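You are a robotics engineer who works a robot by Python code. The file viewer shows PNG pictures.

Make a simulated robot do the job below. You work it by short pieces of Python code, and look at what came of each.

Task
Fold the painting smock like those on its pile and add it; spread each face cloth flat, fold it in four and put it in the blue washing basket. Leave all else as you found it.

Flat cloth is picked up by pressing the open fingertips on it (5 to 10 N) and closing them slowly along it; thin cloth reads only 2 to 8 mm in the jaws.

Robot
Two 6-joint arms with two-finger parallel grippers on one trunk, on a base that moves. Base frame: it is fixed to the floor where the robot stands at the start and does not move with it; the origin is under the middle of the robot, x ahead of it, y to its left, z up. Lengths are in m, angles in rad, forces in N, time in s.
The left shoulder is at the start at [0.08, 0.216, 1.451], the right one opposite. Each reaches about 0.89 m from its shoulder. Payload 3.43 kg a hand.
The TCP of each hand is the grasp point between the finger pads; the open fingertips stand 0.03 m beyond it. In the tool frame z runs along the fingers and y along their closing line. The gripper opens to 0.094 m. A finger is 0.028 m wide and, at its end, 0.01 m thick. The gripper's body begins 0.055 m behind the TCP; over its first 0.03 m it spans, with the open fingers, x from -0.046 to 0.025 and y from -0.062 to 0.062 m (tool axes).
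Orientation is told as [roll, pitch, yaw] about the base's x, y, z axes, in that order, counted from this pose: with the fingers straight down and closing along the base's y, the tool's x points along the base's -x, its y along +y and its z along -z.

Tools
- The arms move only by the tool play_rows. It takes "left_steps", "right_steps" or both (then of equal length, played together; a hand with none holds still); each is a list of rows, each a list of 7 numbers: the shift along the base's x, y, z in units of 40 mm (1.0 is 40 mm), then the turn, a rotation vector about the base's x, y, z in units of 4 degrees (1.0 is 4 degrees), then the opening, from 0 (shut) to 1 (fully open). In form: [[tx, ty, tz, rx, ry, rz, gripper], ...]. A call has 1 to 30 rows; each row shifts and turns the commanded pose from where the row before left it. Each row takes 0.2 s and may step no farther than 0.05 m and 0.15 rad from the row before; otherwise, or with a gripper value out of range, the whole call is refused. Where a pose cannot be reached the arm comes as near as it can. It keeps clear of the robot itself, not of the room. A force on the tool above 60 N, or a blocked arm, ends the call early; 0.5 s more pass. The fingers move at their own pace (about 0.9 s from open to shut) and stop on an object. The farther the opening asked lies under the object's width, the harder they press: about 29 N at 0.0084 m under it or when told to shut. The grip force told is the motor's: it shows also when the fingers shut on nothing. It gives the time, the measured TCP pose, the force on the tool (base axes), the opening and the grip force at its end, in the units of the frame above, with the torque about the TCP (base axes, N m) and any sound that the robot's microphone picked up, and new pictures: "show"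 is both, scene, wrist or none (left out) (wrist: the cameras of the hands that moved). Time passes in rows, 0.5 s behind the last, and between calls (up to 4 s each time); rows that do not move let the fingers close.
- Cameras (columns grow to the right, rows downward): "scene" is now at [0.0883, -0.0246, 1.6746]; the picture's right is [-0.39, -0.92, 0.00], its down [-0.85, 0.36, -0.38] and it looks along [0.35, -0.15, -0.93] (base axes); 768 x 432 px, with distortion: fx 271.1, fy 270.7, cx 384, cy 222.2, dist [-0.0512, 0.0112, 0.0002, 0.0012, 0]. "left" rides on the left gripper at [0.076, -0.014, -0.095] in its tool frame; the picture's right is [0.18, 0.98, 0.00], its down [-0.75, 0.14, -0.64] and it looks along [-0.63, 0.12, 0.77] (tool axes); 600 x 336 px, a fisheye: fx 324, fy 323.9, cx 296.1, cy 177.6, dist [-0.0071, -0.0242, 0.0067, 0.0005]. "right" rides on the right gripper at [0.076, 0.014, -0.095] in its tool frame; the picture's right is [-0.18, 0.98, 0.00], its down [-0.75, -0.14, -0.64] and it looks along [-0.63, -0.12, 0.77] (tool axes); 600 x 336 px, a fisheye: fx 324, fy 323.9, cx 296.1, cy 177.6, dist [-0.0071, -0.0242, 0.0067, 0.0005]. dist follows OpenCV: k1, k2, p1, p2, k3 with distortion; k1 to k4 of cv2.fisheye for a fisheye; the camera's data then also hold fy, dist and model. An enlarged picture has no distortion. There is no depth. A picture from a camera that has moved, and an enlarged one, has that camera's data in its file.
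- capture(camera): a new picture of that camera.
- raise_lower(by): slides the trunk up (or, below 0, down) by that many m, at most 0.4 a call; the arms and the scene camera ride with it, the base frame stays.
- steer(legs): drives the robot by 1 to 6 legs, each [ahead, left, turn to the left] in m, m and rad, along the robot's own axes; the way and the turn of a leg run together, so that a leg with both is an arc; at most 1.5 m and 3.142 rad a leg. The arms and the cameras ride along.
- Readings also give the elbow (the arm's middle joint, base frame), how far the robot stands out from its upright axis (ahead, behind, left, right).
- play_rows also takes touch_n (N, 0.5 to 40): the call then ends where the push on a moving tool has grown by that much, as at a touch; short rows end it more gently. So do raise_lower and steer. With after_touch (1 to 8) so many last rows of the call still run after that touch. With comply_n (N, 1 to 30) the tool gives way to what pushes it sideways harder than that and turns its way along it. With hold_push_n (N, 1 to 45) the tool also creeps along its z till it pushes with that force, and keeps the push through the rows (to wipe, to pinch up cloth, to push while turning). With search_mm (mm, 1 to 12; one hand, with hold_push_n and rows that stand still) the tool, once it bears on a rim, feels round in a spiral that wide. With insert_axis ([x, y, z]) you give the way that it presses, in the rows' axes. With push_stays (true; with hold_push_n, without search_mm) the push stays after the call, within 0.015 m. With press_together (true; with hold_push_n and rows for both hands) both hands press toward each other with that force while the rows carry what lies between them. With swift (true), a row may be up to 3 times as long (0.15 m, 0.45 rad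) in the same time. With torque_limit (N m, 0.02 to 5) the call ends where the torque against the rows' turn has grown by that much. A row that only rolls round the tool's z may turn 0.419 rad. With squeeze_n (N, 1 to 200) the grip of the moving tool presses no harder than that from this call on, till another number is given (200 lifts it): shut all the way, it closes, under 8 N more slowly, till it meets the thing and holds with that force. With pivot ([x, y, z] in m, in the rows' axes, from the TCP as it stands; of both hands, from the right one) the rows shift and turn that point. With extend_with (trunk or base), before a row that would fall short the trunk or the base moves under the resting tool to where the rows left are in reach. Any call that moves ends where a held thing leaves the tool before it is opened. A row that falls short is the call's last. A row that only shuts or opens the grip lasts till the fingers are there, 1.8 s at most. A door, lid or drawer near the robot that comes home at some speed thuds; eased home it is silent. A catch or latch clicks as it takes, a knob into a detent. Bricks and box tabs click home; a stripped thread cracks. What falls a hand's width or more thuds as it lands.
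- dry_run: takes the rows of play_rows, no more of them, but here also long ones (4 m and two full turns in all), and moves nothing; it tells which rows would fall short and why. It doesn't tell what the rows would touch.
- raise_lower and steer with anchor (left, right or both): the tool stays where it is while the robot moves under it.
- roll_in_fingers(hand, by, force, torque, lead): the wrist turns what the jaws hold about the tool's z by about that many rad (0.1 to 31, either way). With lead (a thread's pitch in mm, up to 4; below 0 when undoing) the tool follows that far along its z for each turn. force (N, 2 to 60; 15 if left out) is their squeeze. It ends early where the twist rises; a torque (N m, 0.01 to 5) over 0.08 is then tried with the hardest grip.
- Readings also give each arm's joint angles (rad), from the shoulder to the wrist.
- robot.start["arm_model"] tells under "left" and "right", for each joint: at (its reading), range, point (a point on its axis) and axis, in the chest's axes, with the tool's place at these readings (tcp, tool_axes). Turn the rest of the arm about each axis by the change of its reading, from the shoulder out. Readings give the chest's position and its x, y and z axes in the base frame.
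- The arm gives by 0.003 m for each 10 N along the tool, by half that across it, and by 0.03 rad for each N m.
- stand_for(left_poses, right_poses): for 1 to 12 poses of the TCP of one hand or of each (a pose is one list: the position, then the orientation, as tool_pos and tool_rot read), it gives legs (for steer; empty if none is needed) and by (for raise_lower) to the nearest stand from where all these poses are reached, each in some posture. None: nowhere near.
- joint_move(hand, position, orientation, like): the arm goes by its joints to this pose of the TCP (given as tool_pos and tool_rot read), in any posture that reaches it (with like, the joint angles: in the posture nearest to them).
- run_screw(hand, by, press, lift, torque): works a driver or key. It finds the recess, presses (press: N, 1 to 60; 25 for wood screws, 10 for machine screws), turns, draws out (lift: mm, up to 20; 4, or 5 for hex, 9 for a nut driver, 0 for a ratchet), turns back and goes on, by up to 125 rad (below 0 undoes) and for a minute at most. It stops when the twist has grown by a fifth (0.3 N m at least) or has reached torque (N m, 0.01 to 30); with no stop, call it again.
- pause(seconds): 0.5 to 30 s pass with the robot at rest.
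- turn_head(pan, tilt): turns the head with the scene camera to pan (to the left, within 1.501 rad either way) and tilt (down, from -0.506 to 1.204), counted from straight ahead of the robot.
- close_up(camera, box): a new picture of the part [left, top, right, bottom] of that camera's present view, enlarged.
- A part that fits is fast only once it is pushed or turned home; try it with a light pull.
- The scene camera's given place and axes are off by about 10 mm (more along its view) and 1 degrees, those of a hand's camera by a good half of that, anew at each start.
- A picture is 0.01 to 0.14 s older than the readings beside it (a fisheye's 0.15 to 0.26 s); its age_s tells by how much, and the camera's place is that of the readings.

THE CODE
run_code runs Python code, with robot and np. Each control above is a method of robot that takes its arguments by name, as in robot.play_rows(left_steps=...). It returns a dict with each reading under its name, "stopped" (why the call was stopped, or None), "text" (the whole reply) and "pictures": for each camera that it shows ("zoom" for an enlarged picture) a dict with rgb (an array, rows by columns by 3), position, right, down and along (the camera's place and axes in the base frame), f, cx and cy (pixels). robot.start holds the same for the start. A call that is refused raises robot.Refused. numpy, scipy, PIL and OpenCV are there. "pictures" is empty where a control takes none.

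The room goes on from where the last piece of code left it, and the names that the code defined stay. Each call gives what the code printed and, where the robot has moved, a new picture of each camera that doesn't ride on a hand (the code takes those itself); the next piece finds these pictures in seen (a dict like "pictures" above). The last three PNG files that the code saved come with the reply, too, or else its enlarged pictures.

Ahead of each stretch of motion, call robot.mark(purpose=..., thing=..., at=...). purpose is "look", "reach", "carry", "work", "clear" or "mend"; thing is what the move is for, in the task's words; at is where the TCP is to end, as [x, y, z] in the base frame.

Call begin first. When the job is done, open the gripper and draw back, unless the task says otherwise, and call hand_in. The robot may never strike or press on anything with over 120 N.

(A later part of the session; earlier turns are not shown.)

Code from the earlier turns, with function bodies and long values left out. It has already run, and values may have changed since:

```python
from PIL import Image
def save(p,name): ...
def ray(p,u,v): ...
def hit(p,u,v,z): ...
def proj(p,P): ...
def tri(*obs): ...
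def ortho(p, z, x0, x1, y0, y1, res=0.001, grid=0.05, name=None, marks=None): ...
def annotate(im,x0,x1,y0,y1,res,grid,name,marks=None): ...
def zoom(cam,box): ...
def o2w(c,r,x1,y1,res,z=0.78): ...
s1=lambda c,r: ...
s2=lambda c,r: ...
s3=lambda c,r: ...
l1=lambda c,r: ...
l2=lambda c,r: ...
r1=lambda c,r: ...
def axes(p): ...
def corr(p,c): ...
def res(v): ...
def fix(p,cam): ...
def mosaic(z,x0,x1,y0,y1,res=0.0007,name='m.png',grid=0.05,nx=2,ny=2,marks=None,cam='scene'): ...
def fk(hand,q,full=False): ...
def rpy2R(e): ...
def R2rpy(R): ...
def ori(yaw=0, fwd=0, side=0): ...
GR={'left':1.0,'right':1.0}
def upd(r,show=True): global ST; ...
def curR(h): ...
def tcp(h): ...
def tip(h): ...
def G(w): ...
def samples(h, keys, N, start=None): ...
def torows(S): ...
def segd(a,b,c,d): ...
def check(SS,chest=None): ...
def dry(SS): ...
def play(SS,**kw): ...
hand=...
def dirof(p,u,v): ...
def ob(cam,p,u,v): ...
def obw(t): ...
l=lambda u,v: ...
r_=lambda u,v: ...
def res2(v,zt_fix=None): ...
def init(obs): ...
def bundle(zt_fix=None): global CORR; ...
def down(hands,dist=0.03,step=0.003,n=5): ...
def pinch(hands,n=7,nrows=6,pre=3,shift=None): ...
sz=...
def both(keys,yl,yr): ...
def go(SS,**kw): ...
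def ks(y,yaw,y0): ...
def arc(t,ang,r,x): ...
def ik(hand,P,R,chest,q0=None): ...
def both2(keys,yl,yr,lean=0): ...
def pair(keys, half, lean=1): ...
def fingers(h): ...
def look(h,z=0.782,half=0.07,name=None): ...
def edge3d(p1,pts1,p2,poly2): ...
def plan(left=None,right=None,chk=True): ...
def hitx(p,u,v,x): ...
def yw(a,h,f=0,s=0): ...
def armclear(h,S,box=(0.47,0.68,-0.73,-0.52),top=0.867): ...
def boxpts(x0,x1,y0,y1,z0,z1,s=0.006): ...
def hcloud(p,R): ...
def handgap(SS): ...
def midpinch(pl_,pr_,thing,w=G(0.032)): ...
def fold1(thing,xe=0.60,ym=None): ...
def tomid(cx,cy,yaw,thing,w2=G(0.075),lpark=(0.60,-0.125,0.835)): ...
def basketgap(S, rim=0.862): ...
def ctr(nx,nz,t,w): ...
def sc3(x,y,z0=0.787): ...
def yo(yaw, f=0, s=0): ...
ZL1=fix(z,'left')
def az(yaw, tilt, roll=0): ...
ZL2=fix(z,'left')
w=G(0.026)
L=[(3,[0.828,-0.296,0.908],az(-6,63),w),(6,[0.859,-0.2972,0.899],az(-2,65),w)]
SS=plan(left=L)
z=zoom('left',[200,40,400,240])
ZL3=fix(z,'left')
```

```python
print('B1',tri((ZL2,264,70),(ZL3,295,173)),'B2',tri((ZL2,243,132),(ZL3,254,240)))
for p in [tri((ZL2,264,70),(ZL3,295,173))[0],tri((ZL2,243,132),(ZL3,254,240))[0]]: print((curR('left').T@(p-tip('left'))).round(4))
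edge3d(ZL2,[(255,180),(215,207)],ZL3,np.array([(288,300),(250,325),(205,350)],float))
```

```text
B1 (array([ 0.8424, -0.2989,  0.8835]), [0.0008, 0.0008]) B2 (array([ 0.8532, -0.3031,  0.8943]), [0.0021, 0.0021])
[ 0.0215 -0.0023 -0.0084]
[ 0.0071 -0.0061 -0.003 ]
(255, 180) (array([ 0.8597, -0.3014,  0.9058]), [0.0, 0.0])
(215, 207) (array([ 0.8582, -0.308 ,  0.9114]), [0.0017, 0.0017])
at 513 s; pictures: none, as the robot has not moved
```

```python
L=[(2,[0.8515,-0.2972,0.8995],az(-2,65),w),(4,[0.8515,-0.2975,0.8995],az(-2,65),G(0.008)),(5,[0.8515,-0.2975,0.8995],az(-2,65),0)]
SS=plan(left=L,chk=False);play(SS)
r=upd(robot.play_rows(left_steps=[[0,0,0,0,0,0,0]]))
z=zoom('left',[200,40,400,240]);Image.fromarray(z['rgb']).save('lz.png')
```

```text
t 515.4 stopped: None
  left tip [ 0.8516 -0.2969  0.8988] rpy [  0.7 -64.9  -2.6] F [-1.3, -1.0, 0.4] w 0.0023 gf 28.6
  right tip [ 0.8601 -0.3246  1.0849] rpy [  7.2 -43.3 -10.6] F [1.9, 1.8, 2.8] w 0.0026 gf 26.7
t 516.0 stopped: None
  left tip [ 0.8516 -0.2969  0.8989] rpy [  0.7 -64.9  -2.6] F [-1.0, -1.0, 0.4] w 0.0023 gf 29.2
  right tip [ 0.8601 -0.3246  1.0849] rpy [  7.2 -43.3 -10.6] F [1.9, 1.9, 2.8] w 0.0026 gf 25.9
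at 516 s; pictures: scene, lz.png
```

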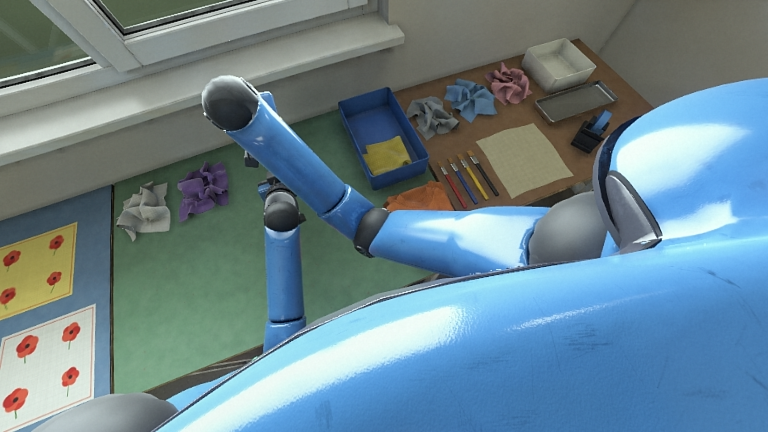

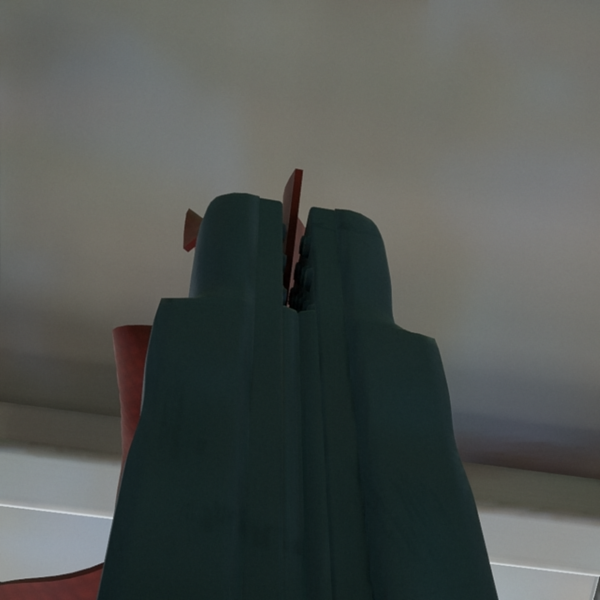

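```python
w=G(0.03)
L=[(5,[0.845,-0.24,0.925],az(-25,52),0),(11,[0.84,-0.21,0.99],ori(-62,42,-6),0),(17,[0.84,-0.215,1.075],ori(-90,45),0),(20,[0.84,-0.215,1.08],ori(-90,46),0)]
R=[(5,[0.86,-0.37,1.04],ori(-4,40),0),(10,[0.85,-0.41,0.97],ori(5,35,5),0),(12,[0.842,-0.415,0.96],ori(8,35,8),w),(16,[0.78,-0.41,0.925],ori(20,37,20),w),(20,[0.745,-0.345,0.885],az(35,50),w)]
SS=plan(left=L,right=R);handgap(SS);basketgap(SS['right']);armclear('right',SS['right'])
print([round(float(np.linalg.norm(a[0]-b[0])),3) for a,b in zip(SS['left'],SS['right'])])
r=dry(SS)
```

```text
left max step 0.019 m 0.138 rad unreached [] camlow 0.858 q [-0.1   0.4   0.    2.24 -0.07 -1.84 -1.52]
right max step 0.028 m 0.092 rad unreached [] camlow 0.882 q [-0.52 -0.04  0.    2.04  0.08 -1.13 -0.09]
arm axes gap min 0.179 at 0
hand gap min 0.033 at 3
hand to basket/sill min 0.103 at 18
forearm axis to pile 0.101 (15, array([ 0.426, -0.566,  0.958]), array([ 0.678, -0.466,  1.129]))
[0.188, 0.185, 0.179, 0.174, 0.173, 0.174, 0.174, 0.176, 0.18, 0.186, 0.193, 0.2, 0.205, 0.209, 0.215, 0.224, 0.237, 0.25, 0.255, 0.254, 0.253, 0.253]
every row is in reach
at 516 s; pictures: scene
```

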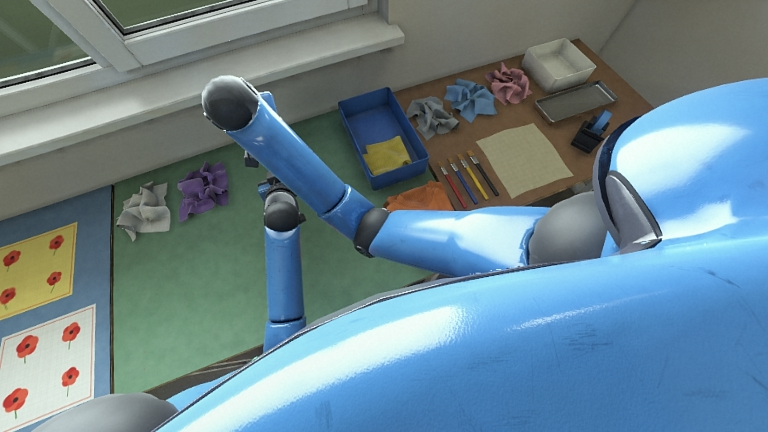

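```python
robot.mark(purpose='mend',thing='red face cloth',at=[0.818,-0.215,1.10])
play(SS)
pl=hand('left',name='l.png');pr=hand('right',name='r.png')
q=sz([190,110,330,230],'s1.png')
```

```text
t 520.8 stopped: None
  left tip [ 0.84   -0.2157  1.0799] rpy [ 45.9  -0.4 -89.7] F [-0.4, 0.1, 0.2] w 0.0023 gf 28.5
  right tip [ 0.7445 -0.3454  0.8844] rpy [  0.4 -50.1  34.4] F [1.4, -0.2, 1.3] w 0.0296 gf 0.1
at 524 s; pictures: scene, l.png, r.png, s1.png
```

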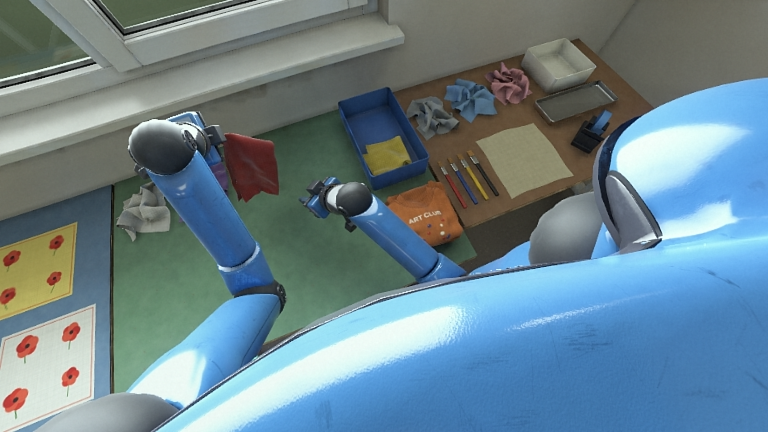

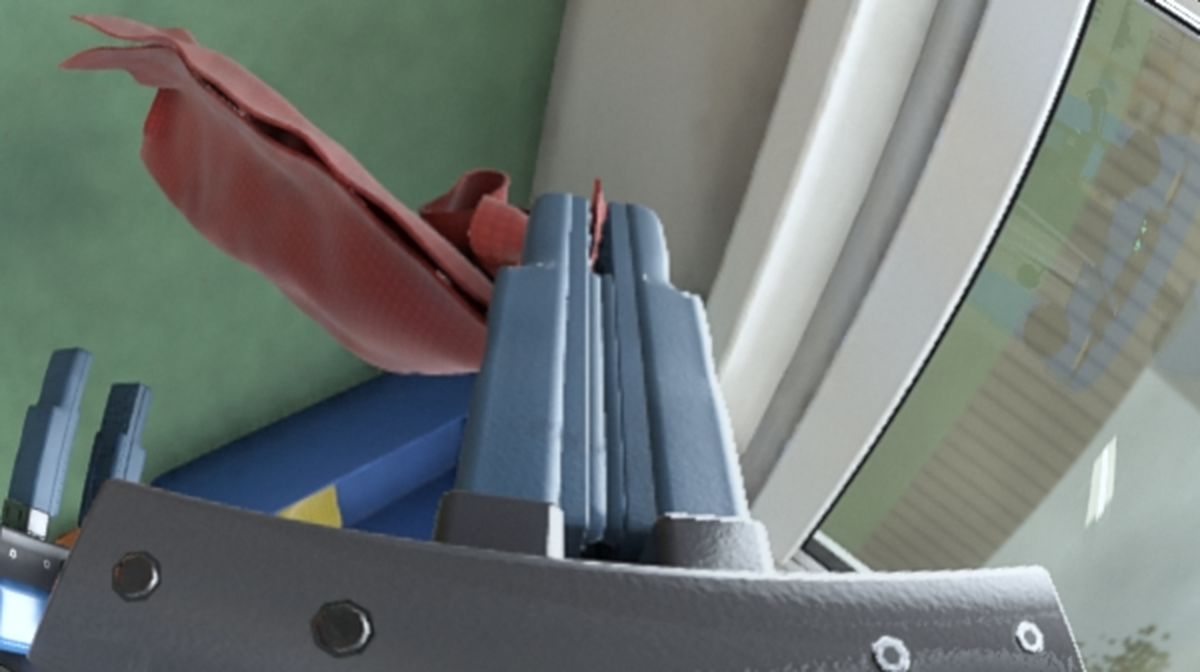

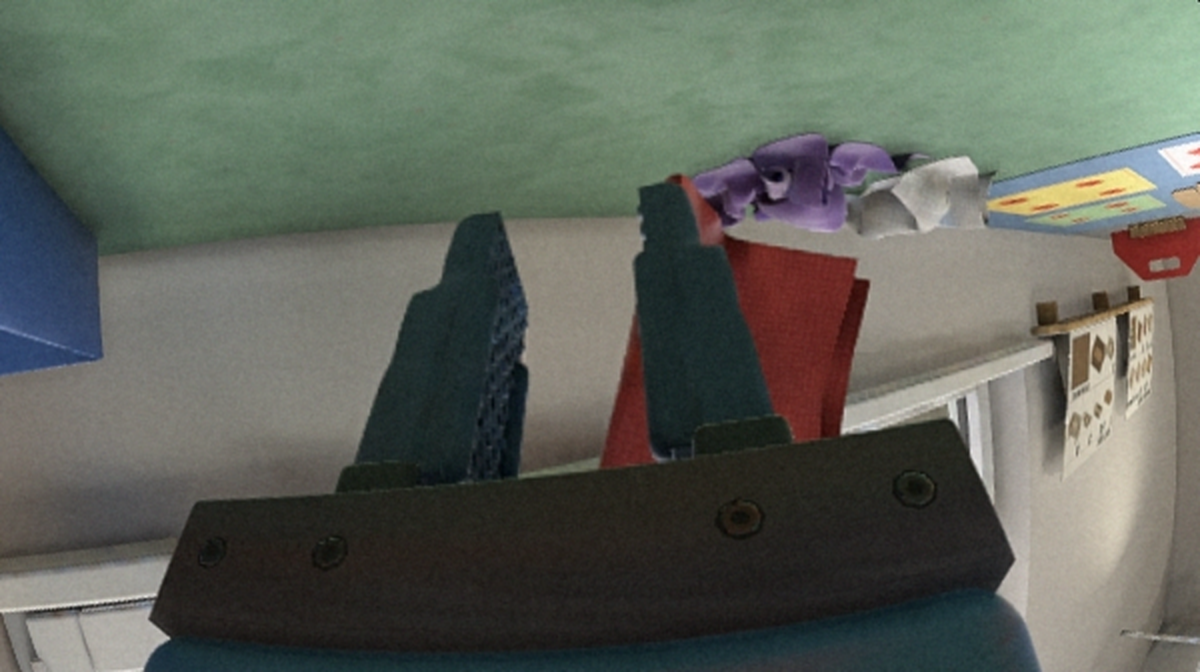

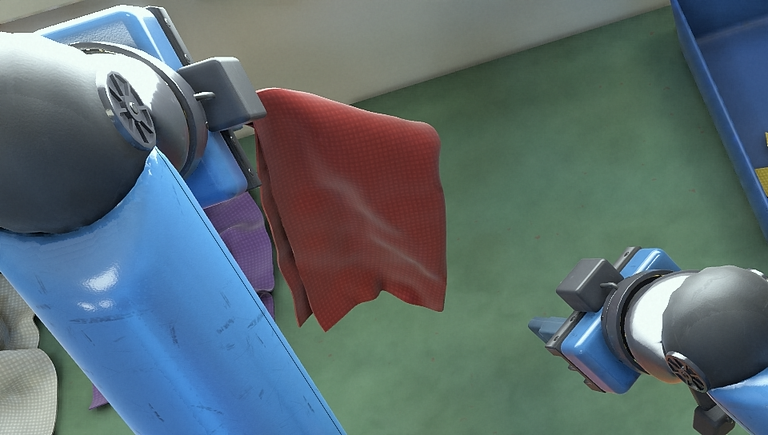

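```python
PL=fix(pl,'left');PR=fix(pr,'right')
print('K front',tri((q,325,331),(PR,857/2,259/2)),tri((q,325,331),(PL,60/2,67/2)))
print('K back',tri((q,301,326),(PR,870/2,280/2)),tri((q,301,326),(PL,72/2,17/2)))
print('kink',tri((q,382,292),(PR,724/2,236/2)),tri((q,382,292),(PL,160/2,88/2)))
print('M2',tri((q,442,311),(PR,680/2,175/2)),tri((q,442,311),(PL,142/2,155/2)))
print('M1',hitx(q,438,130,0.88))
z=zoom('left',[10,0,280,200]);Image.fromarray(z['rgb']).save('lz.png')
q2=sz([215,125,290,205],'s2.png')
```

```text
K front (array([ 0.7994, -0.1748,  0.8829]), [0.0012, 0.0012]) (array([ 0.7568, -0.1944,  0.9387]), [0.003, 0.003])
K back (array([ 0.8037, -0.162 ,  0.8927]), [0.0015, 0.0015]) (array([ 0.7625, -0.1803,  0.9445]), [0.0045, 0.0045])
kink (array([ 0.8344, -0.2191,  0.863 ]), [0.002, 0.002]) (array([ 0.8   , -0.2249,  0.8978]), [0.0063, 0.0063])
M2 (array([ 0.8123, -0.2556,  0.8421]), [0.0024, 0.0024]) (array([ 0.7909, -0.2589,  0.8664]), [0.002, 0.002])
M1 [ 0.88  -0.317  0.961]
at 525 s; pictures: lz.png, s2.png
```

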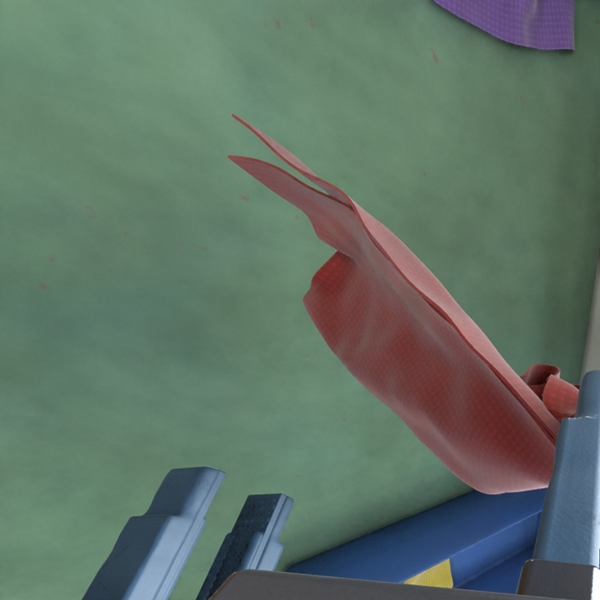

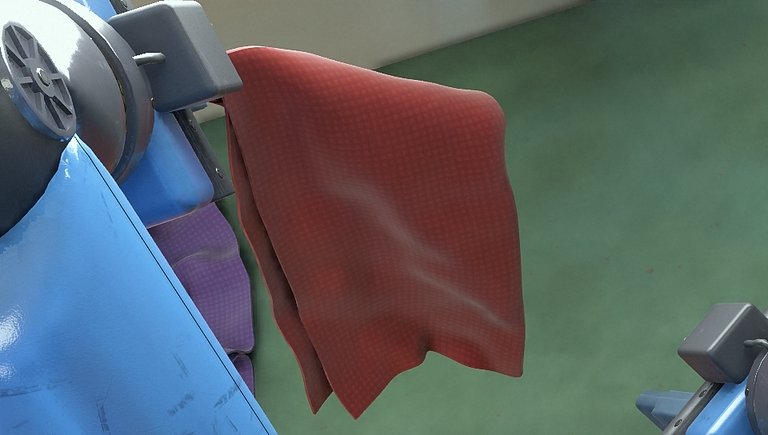

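```python
z=zoom('left',[10,0,280,200]);Image.fromarray(z['rgb']).save('lz.png');ZL=fix(z,'left')
z=zoom('right',[280,60,480,260]);Image.fromarray(z['rgb']).save('rz.png');ZR=fix(z,'right')
q2=sz([215,125,290,205],'s2.png')
```

```text
at 525 s; pictures: lz.png, rz.png, s2.png
```

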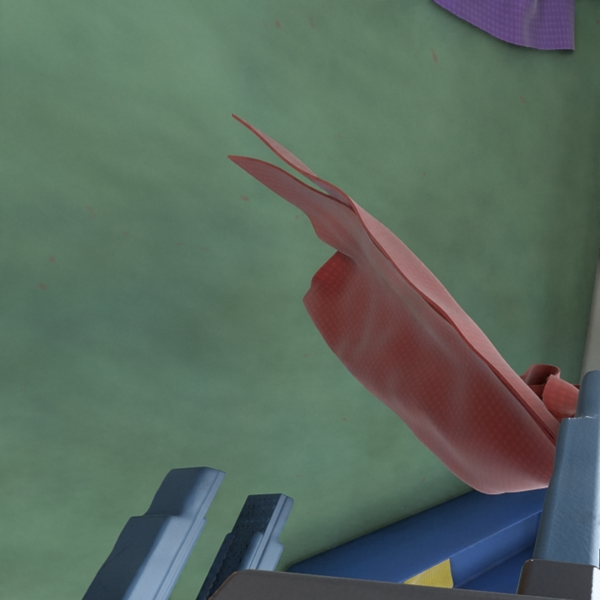

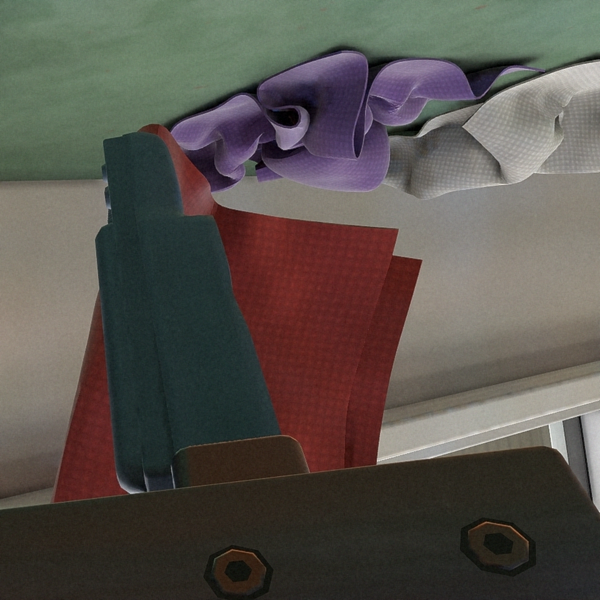

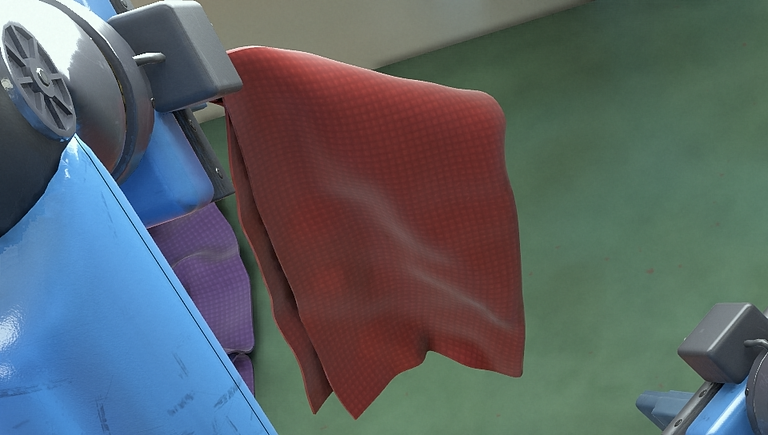

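```python
A1=[(q2,357,420),(ZR,398,229),(ZL,228,156)];A2=[(q2,314,415),(ZR,422,260),(ZL,232,115)]
for A in (A1,A2): print(tri(*A),tri(A[0],A[1]),tri(A[0],A[2]),tri(A[1],A[2]))
print('kink',tri((q2,429,350),(ZR,217,205)),'M2',tri((q2,522,377),(ZR,152,125),(ZL,304,300)))
print('M1',tri((q2,495,95),(ZL,485,492)))
edge3d(ZR,[(380,300),(355,380),(345,460)],q2,np.array([(357,420),(335,400),(305,330),(280,255),(245,170),(225,100)],float))
```

```text
(array([ 0.7923, -0.1852,  0.8829]), [0.0023, 0.0014, 0.0019]) (array([ 0.7892, -0.1878,  0.8845]), [0.0001, 0.0001]) (array([ 0.7949, -0.185 ,  0.8766]), [0.0001, 0.0001]) (array([ 0.7933, -0.1837,  0.8841]), [0.0006, 0.0006])
(array([ 0.7964, -0.1698,  0.8935]), [0.0019, 0.0011, 0.0017]) (array([ 0.7939, -0.1718,  0.8945]), [0.0004, 0.0004]) (array([ 0.7987, -0.1694,  0.8881]), [0.0004, 0.0004]) (array([ 0.7972, -0.1688,  0.8946]), [0.0006, 0.0006])
kink (array([ 0.829 , -0.2256,  0.8662]), [0.0003, 0.0003]) M2 (array([ 0.8122, -0.2608,  0.8424]), [0.003, 0.0019, 0.002])
M1 (array([ 0.8467, -0.3226,  0.9966]), [0.0056, 0.0056])
(380, 300) (array([ 0.802 , -0.1856,  0.9059]), [0.0002, 0.0002])
(355, 380) (array([ 0.812 , -0.1912,  0.9314]), [0.0001, 0.0001])
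(345, 460) (array([ 0.8134, -0.1994,  0.9573]), [0.0002, 0.0002])
at 525 s; pictures: none, as the robot has not moved
```

```python
L=[(14,[0.85,-0.225,1.085],ori(-12,45),0)]
R=[(14,[0.745,-0.31,0.895],az(28,58),G(0.026))]
SS=plan(left=L,right=R);handgap(SS)
robot.mark(purpose='mend',thing='red face cloth',at=[0.829,-0.225,1.106])
go(SS)
upd(robot.pause(seconds=1.0),show=False)
pr=hand('right',name='r.png');pl=hand('left',name='l.png')
q2=sz([205,125,300,215],'s2.png')
```

```text
left max step 0.002 m 0.144 rad unreached [] camlow 1.096 q [-0.12  0.44  0.    2.2  -0.09 -1.86 -0.15]
right max step 0.004 m 0.019 rad unreached [] camlow 0.872 q [-0.68 -0.05  0.    1.99 -0.2  -0.95  0.22]
arm axes gap min 0.196 at 14
hand gap min 0.118 at 14
every row is in reach
t 528.1 stopped: None
  left tip [ 0.85   -0.2248  1.0853] rpy [ 12.4 -43.6 -17.6] F [0.5, -0.4, 2.3] w 0.0023 gf 29.3
  right tip [ 0.7459 -0.3102  0.8956] rpy [  0.  -58.   28.2] F [2.3, 0.7, 2.2] w 0.0268 gf 0.0
at 530 s; pictures: scene, r.png, l.png, s2.png
```

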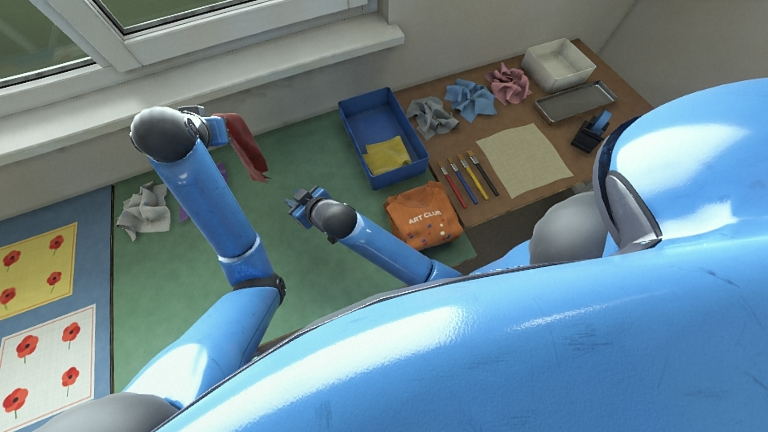

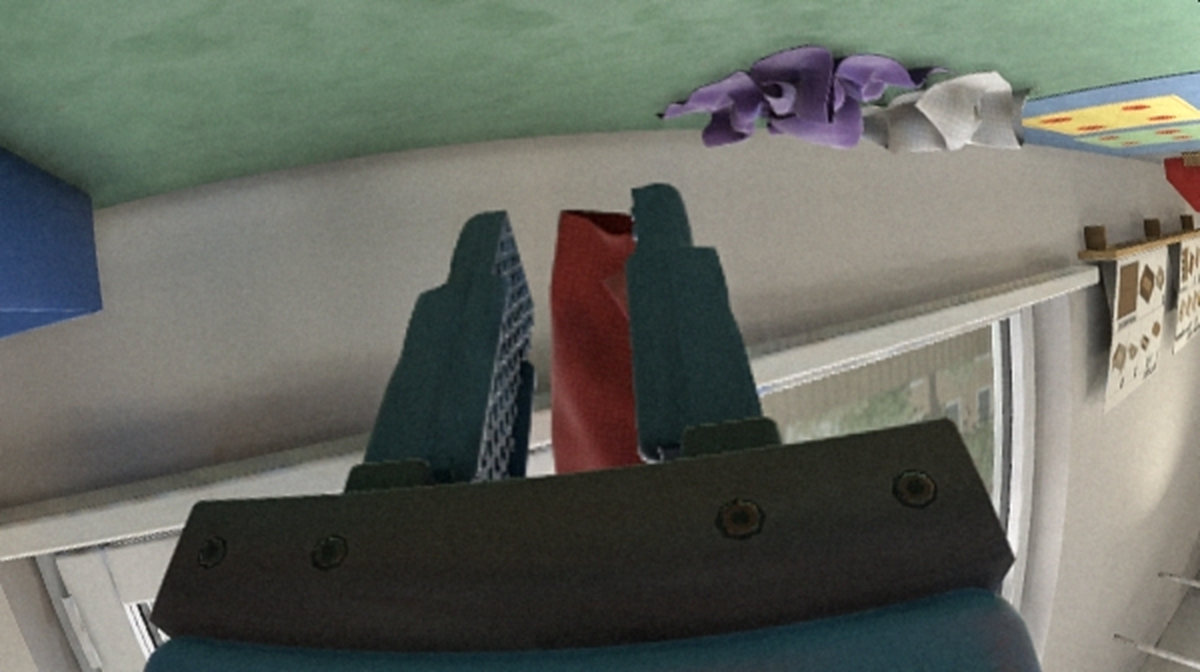

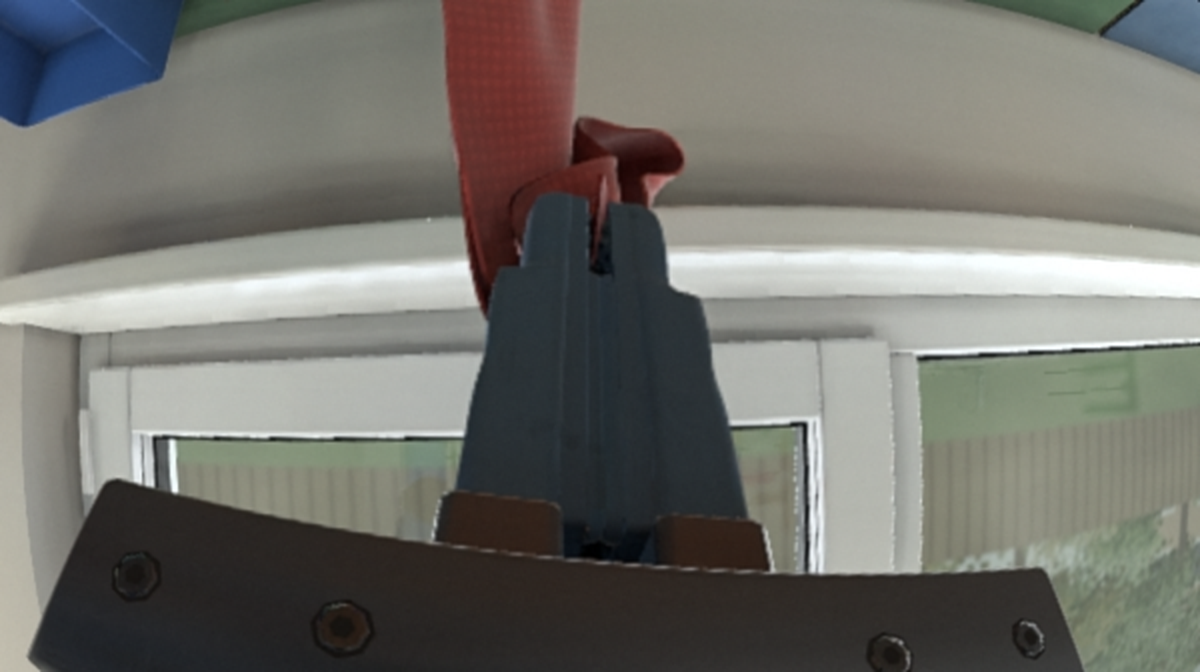

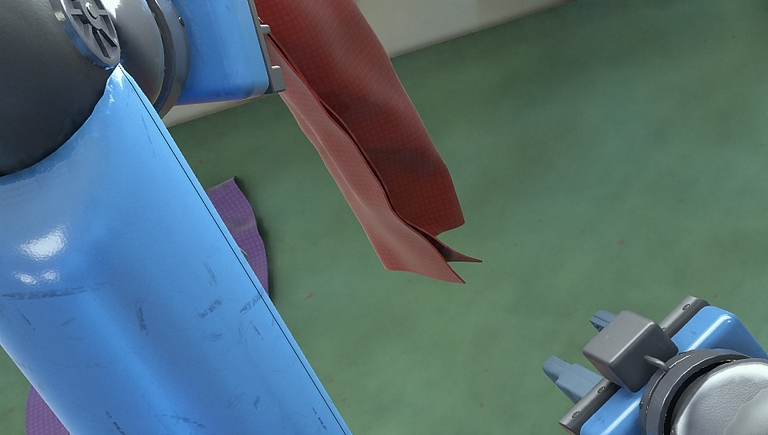

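```python
z=zoom('right',[250,80,350,240]);Image.fromarray(z['rgb']).save('rz.png');ZR=fix(z,'right')
q2=sz([240,150,280,195],'s2.png')
```

```text
at 530 s; pictures: rz.png, s2.png
```

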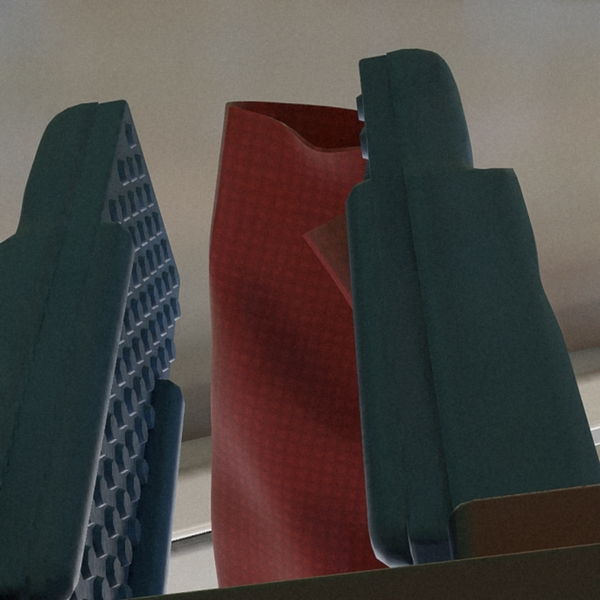

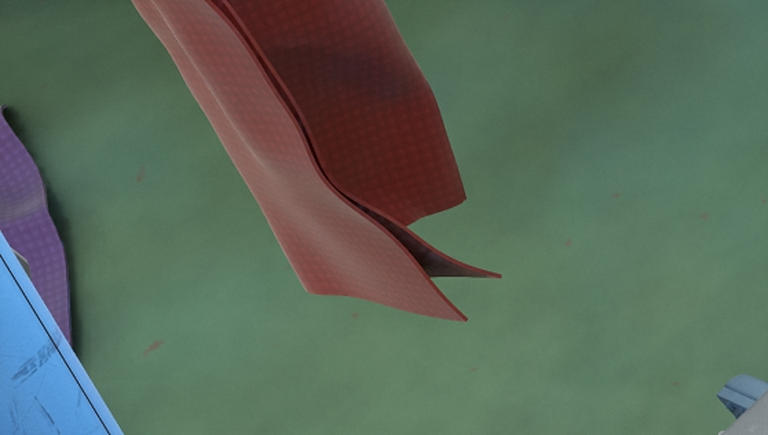

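```python
K,res=tri((q2,501,276),(ZR,304,236));print(K,res)
edge3d(ZR,[(330,272),(348,298)],q2,np.array([(501,276),(450,258),(410,232),(360,202),(325,175),(300,120)],float))
edge3d(ZR,[(325,225),(345,212)],q2,np.array([(501,276),(430,277),(380,280)],float))
for z_ in (K[2],K[2]+0.005,K[2]+0.012): print('back',hit(q2,467,320,z_).round(4))
print('M2',tri((q2,465,200),(ZR,228,102)))
```

```text
[ 0.818  -0.2748  0.9066] [0.0013, 0.0013]
(330, 272) (array([ 0.8234, -0.2666,  0.9145]), [0.0, 0.0])
(348, 298) (array([ 0.8291, -0.2608,  0.9209]), [0.0, 0.0])
(325, 225) (array([ 0.824 , -0.2658,  0.9051]), [0.0, 0.0])
(345, 212) (array([ 0.828 , -0.2592,  0.9033]), [0.0001, 0.0001])
back [ 0.808  -0.2635  0.9066]
back [ 0.8041 -0.2648  0.9116]
back [ 0.7986 -0.2665  0.9186]
M2 (array([ 0.8761, -0.2634,  0.8738]), [0.0012, 0.0012])
at 530 s; pictures: none, as the robot has not moved
```

```python
Rg=az(52,68);ax=Rg[:,2];nn=Rg[:,1];print(ax,nn)
w=G(0.02)
T=np.array([0.8277,-0.261,0.911])-0.006*nn
R=[(7,T-0.04*ax,Rg,w)]
SS=plan(right=R);handgap(SS);basketgap(SS['right'])
robot.mark(purpose='mend',thing='red face cloth',at=(T-0.03*ax).round(3).tolist())
go(SS)
z=zoom('right',[220,50,380,240]);Image.fromarray(z['rgb']).save('rz.png');ZR2=fix(z,'right')
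q2=sz([240,150,300,205],'s2.png')
```

```text
[ 0.57083138  0.73063085 -0.37460659] [-0.78801075  0.61566148  0.        ]
left max step 0.000 m 0.000 rad unreached [] camlow 1.096 q [-0.12  0.44  0.    2.2  -0.09 -1.86 -0.16]
right max step 0.016 m 0.096 rad unreached [] camlow 0.873 q [-0.38  0.11  0.    1.79  0.65 -0.88 -0.66]
arm axes gap min 0.197 at 0
hand gap min 0.111 at 4
hand to basket/sill min 0.092 at 7
every row is in reach
t 531.5 stopped: None
  left tip [ 0.85   -0.2248  1.0853] rpy [ 12.5 -43.6 -17.7] F [0.3, -0.4, 2.4] w 0.0023 gf 28.8
  right tip [ 0.809  -0.2938  0.9261] rpy [ -0.5 -68.   52.4] F [0.4, 0.9, 3.4] w 0.02 gf 0.0
at 532 s; pictures: scene, rz.png, s2.png
```

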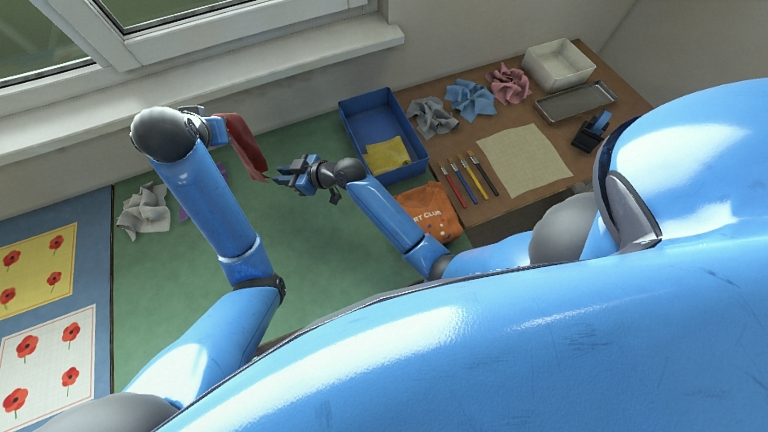

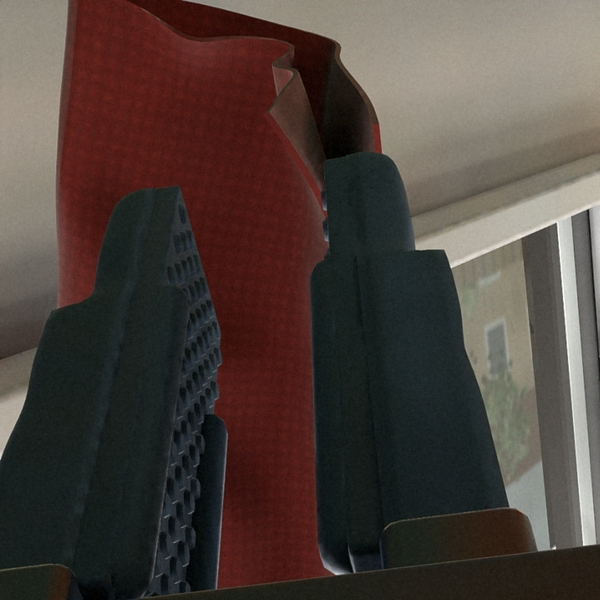

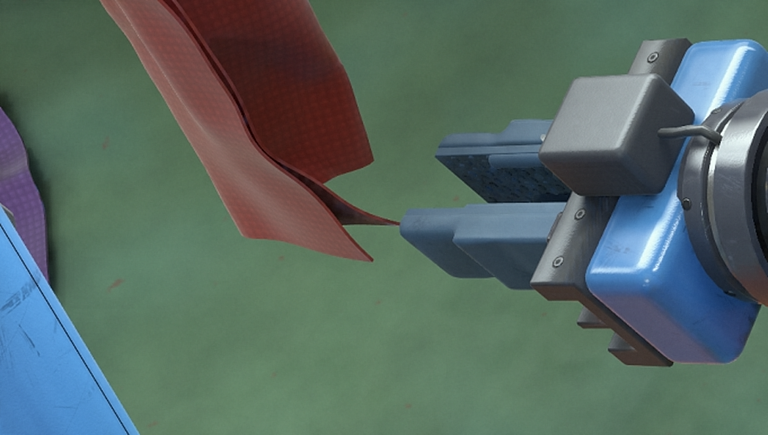

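```python
def intool(h,p): return (curR(h).T@(np.array(p)-tip(h))).round(4)
K2,res=tri((ZR,304,236),(ZR2,268,114));print(K2,res,intool('right',K2))
for u in [(330,272),(348,298)]:
    poly=np.linspace((268,114),(326,205),60);b=min((tri((ZR,*u),(ZR2,*w_)) for w_ in poly),key=lambda r:r[1][0]);print(b,intool('right',b[0]))
print(intool('right',[0.803,-0.265,0.913]))
```

```text
[ 0.825  -0.2703  0.9071] [0.0004, 0.0004] [0.0069 0.0019 0.0334]
(array([ 0.8249, -0.2659,  0.9146]), [0.0001, 0.0001]) [-0.0013  0.0047  0.0338]
(array([ 0.8236, -0.2634,  0.9204]), [0.0, 0.0]) [-0.0071  0.0073  0.0327]
[0.0049 0.0225 0.0225]
at 532 s; pictures: none, as the robot has not moved
```

```python
T2=tip('right')+curR('right')@[0.003,0.0025,0.046]
SS=plan(right=[(6,T2,Rg,w)]);go(SS)
z=zoom('right',[220,50,380,240]);Image.fromarray(z['rgb']).save('rz.png')
q2=sz([240,150,300,205],'s2.png')
```

```text
left max step 0.000 m 0.000 rad unreached [] camlow 1.096 q [-0.12  0.44  0.    2.2  -0.09 -1.86 -0.16]
right max step 0.011 m 0.001 rad unreached [] camlow 0.857 q [-0.44  0.2   0.    1.62  0.64 -0.78 -0.68]
arm axes gap min 0.229 at 4
every row is in reach
t 533.3 stopped: None
  left tip [ 0.8499 -0.2249  1.0853] rpy [ 12.5 -43.6 -17.7] F [0.3, -0.3, 2.4] w 0.0023 gf 28.4
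  right tip [ 0.8332 -0.2597  0.9059] rpy [  0.8 -67.9  51.1] F [0.2, 0.2, 1.3] w 0.02 gf 0.2
at 533 s; pictures: scene, rz.png, s2.png
```

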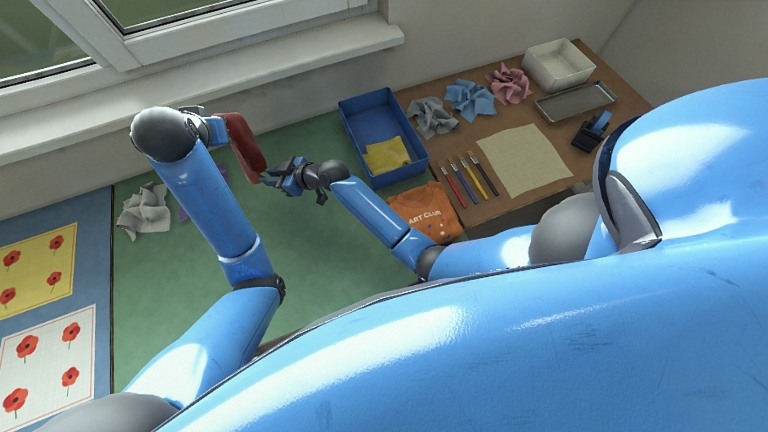

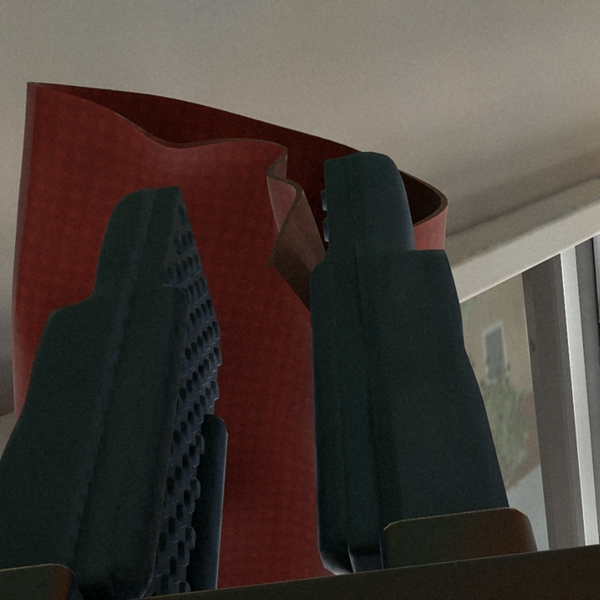

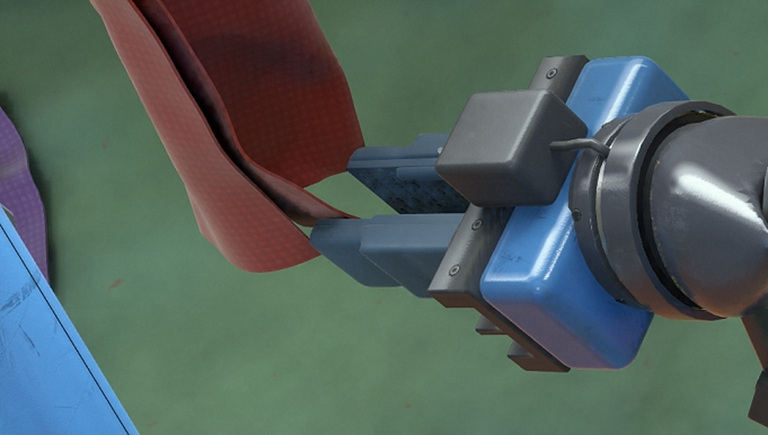

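```python
r=upd(robot.play_rows(right_steps=[[0,0,0,0,0,0,GR['right']*0.4],[0,0,0,0,0,0,0]]));GR['right']=0.0
z=zoom('right',[220,50,380,240]);Image.fromarray(z['rgb']).save('rz.png')
q2=sz([240,150,300,205],'s2.png')
L=[(6,[0.852,-0.215,1.075],ori(-45,45),0),(16,[0.855,-0.20,1.07],ori(-90,45),0)]
R=[(5,[0.815,-0.315,0.925],az(58,58),0),(11,[0.83,-0.39,0.99],ori(78,44,16),0),(16,[0.855,-0.408,1.07],ori(90,45),0)]
SS=plan(left=L,right=R);handgap(SS)
print([round(float(np.linalg.norm(a[0]-b[0])),3) for a,b in zip(SS['left'],SS['right'])]);r=dry(SS)
```

```text
t 534.5 stopped: None
  left tip [ 0.8499 -0.2248  1.0853] rpy [ 12.5 -43.6 -17.7] F [0.4, -0.4, 2.4] w 0.0023 gf 28.3
  right tip [ 0.8328 -0.2591  0.9061] rpy [  0.8 -67.8  51.1] F [0.1, 0.4, 1.9] w 0.0018 gf 16.9
left max step 0.003 m 0.124 rad unreached [] camlow 1.096 q [-0.05  0.41  0.    2.18 -0.04 -1.81 -1.54]
right max step 0.022 m 0.142 rad unreached [] camlow 0.858 q [-0.49  0.51  0.    2.   -0.35 -1.77 -1.28]
arm axes gap min 0.208 at 17
hand gap min 0.088 at 17
[0.183, 0.183, 0.182, 0.181, 0.182, 0.184, 0.186, 0.188, 0.192, 0.195, 0.199, 0.202, 0.204, 0.204, 0.203, 0.205, 0.207, 0.208]
every row is in reach
at 535 s; pictures: scene, rz.png, s2.png
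```

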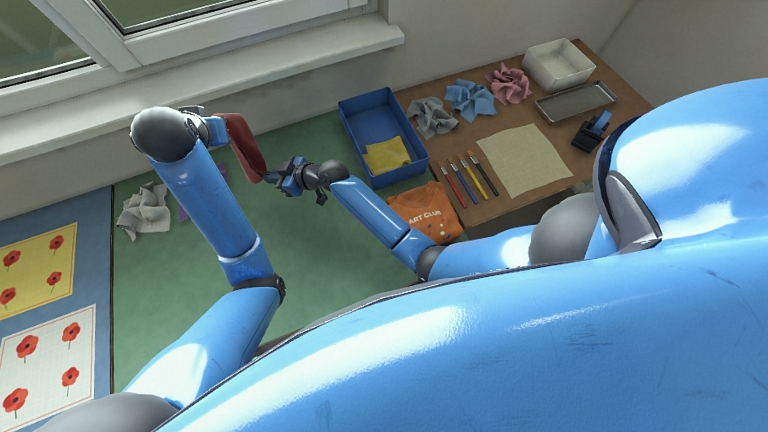

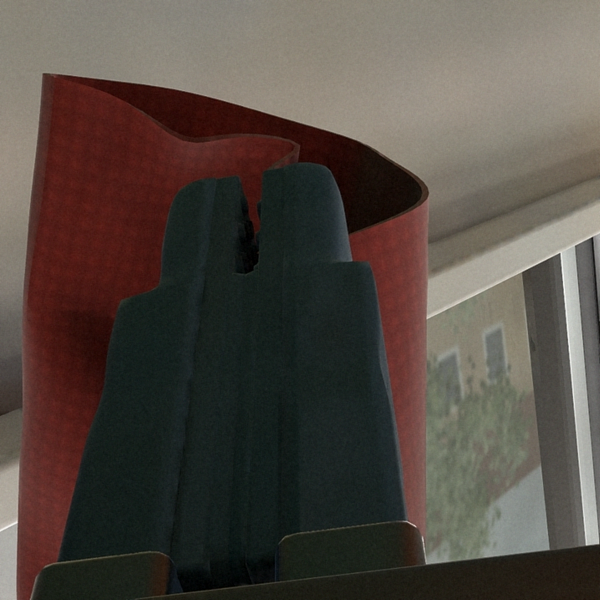

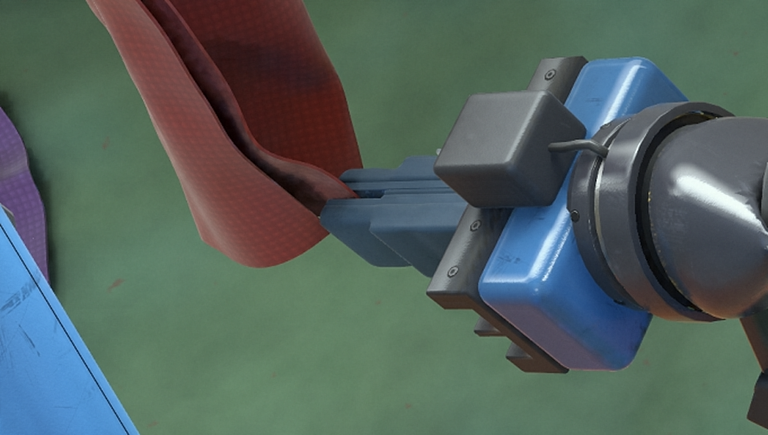

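```python
robot.mark(purpose='mend',thing='red face cloth',at=[0.834,-0.408,1.091])
play(SS)
pr=hand('right',name='r.png');pl=hand('left',name='l.png')
q=sz([190,90,350,210],'s.png')
```

```text
t 538.5 stopped: None
  left tip [ 0.8554 -0.1997  1.0692] rpy [ 45.2  -0.3 -89.6] F [-0.6, 1.6, 2.1] w 0.0023 gf 28.5
  right tip [ 0.8555 -0.4091  1.0703] rpy [-45.   -0.2  90.1] F [1.5, -0.8, -0.2] w 0.0018 gf 16.5
at 539 s; pictures: scene, r.png, l.png, s.png
```

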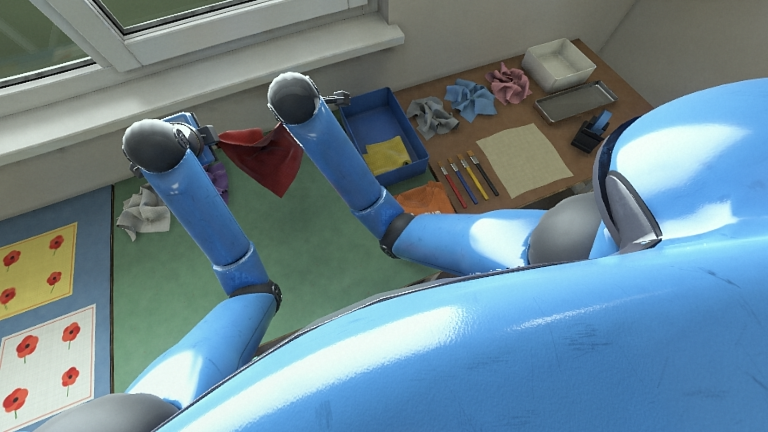

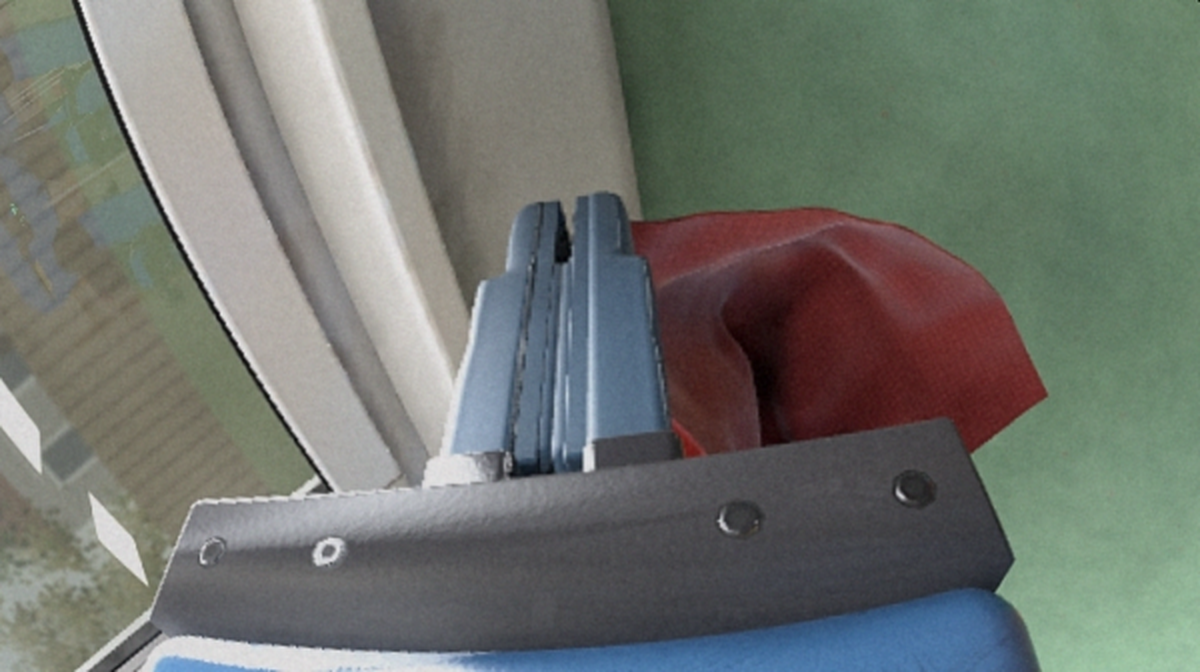

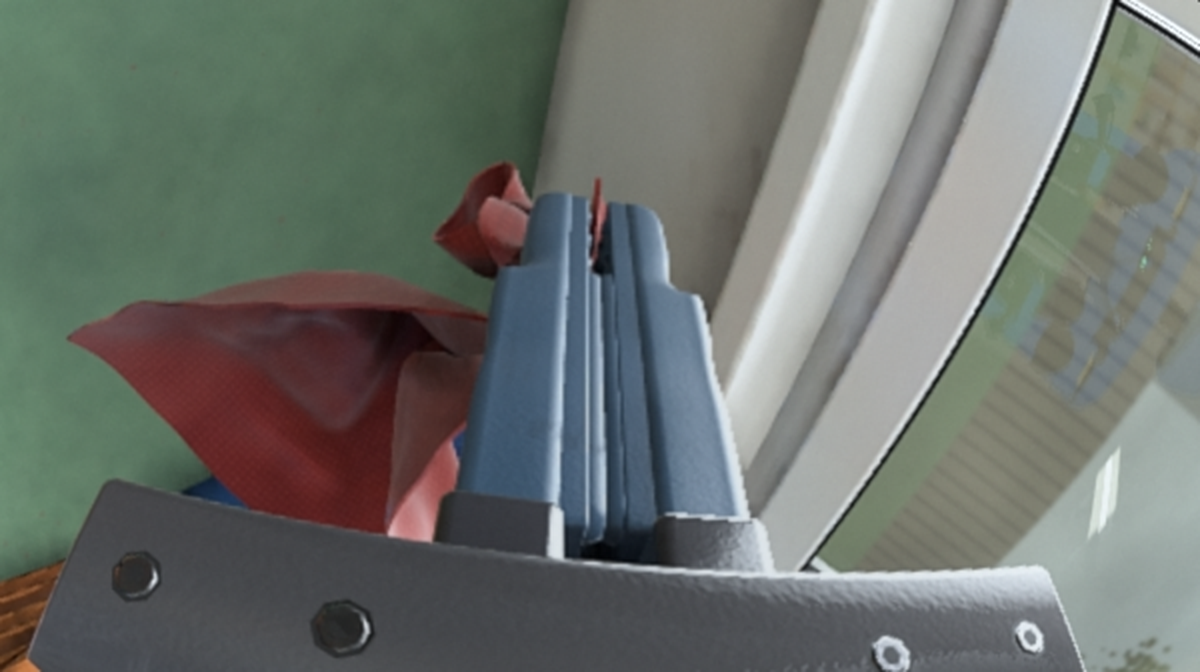

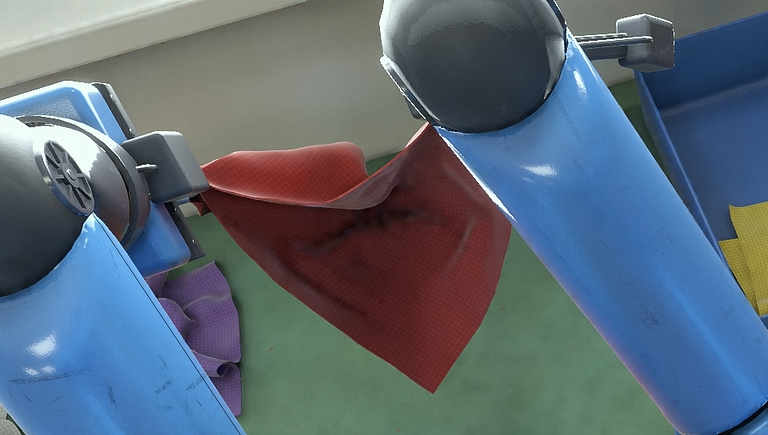

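```python
z=zoom('left',[205,65,335,165]);Image.fromarray(z['rgb']).save('lz.png')
q2=sz([210,118,280,160],'s2.png')
```

```text
at 539 s; pictures: lz.png, s2.png
```

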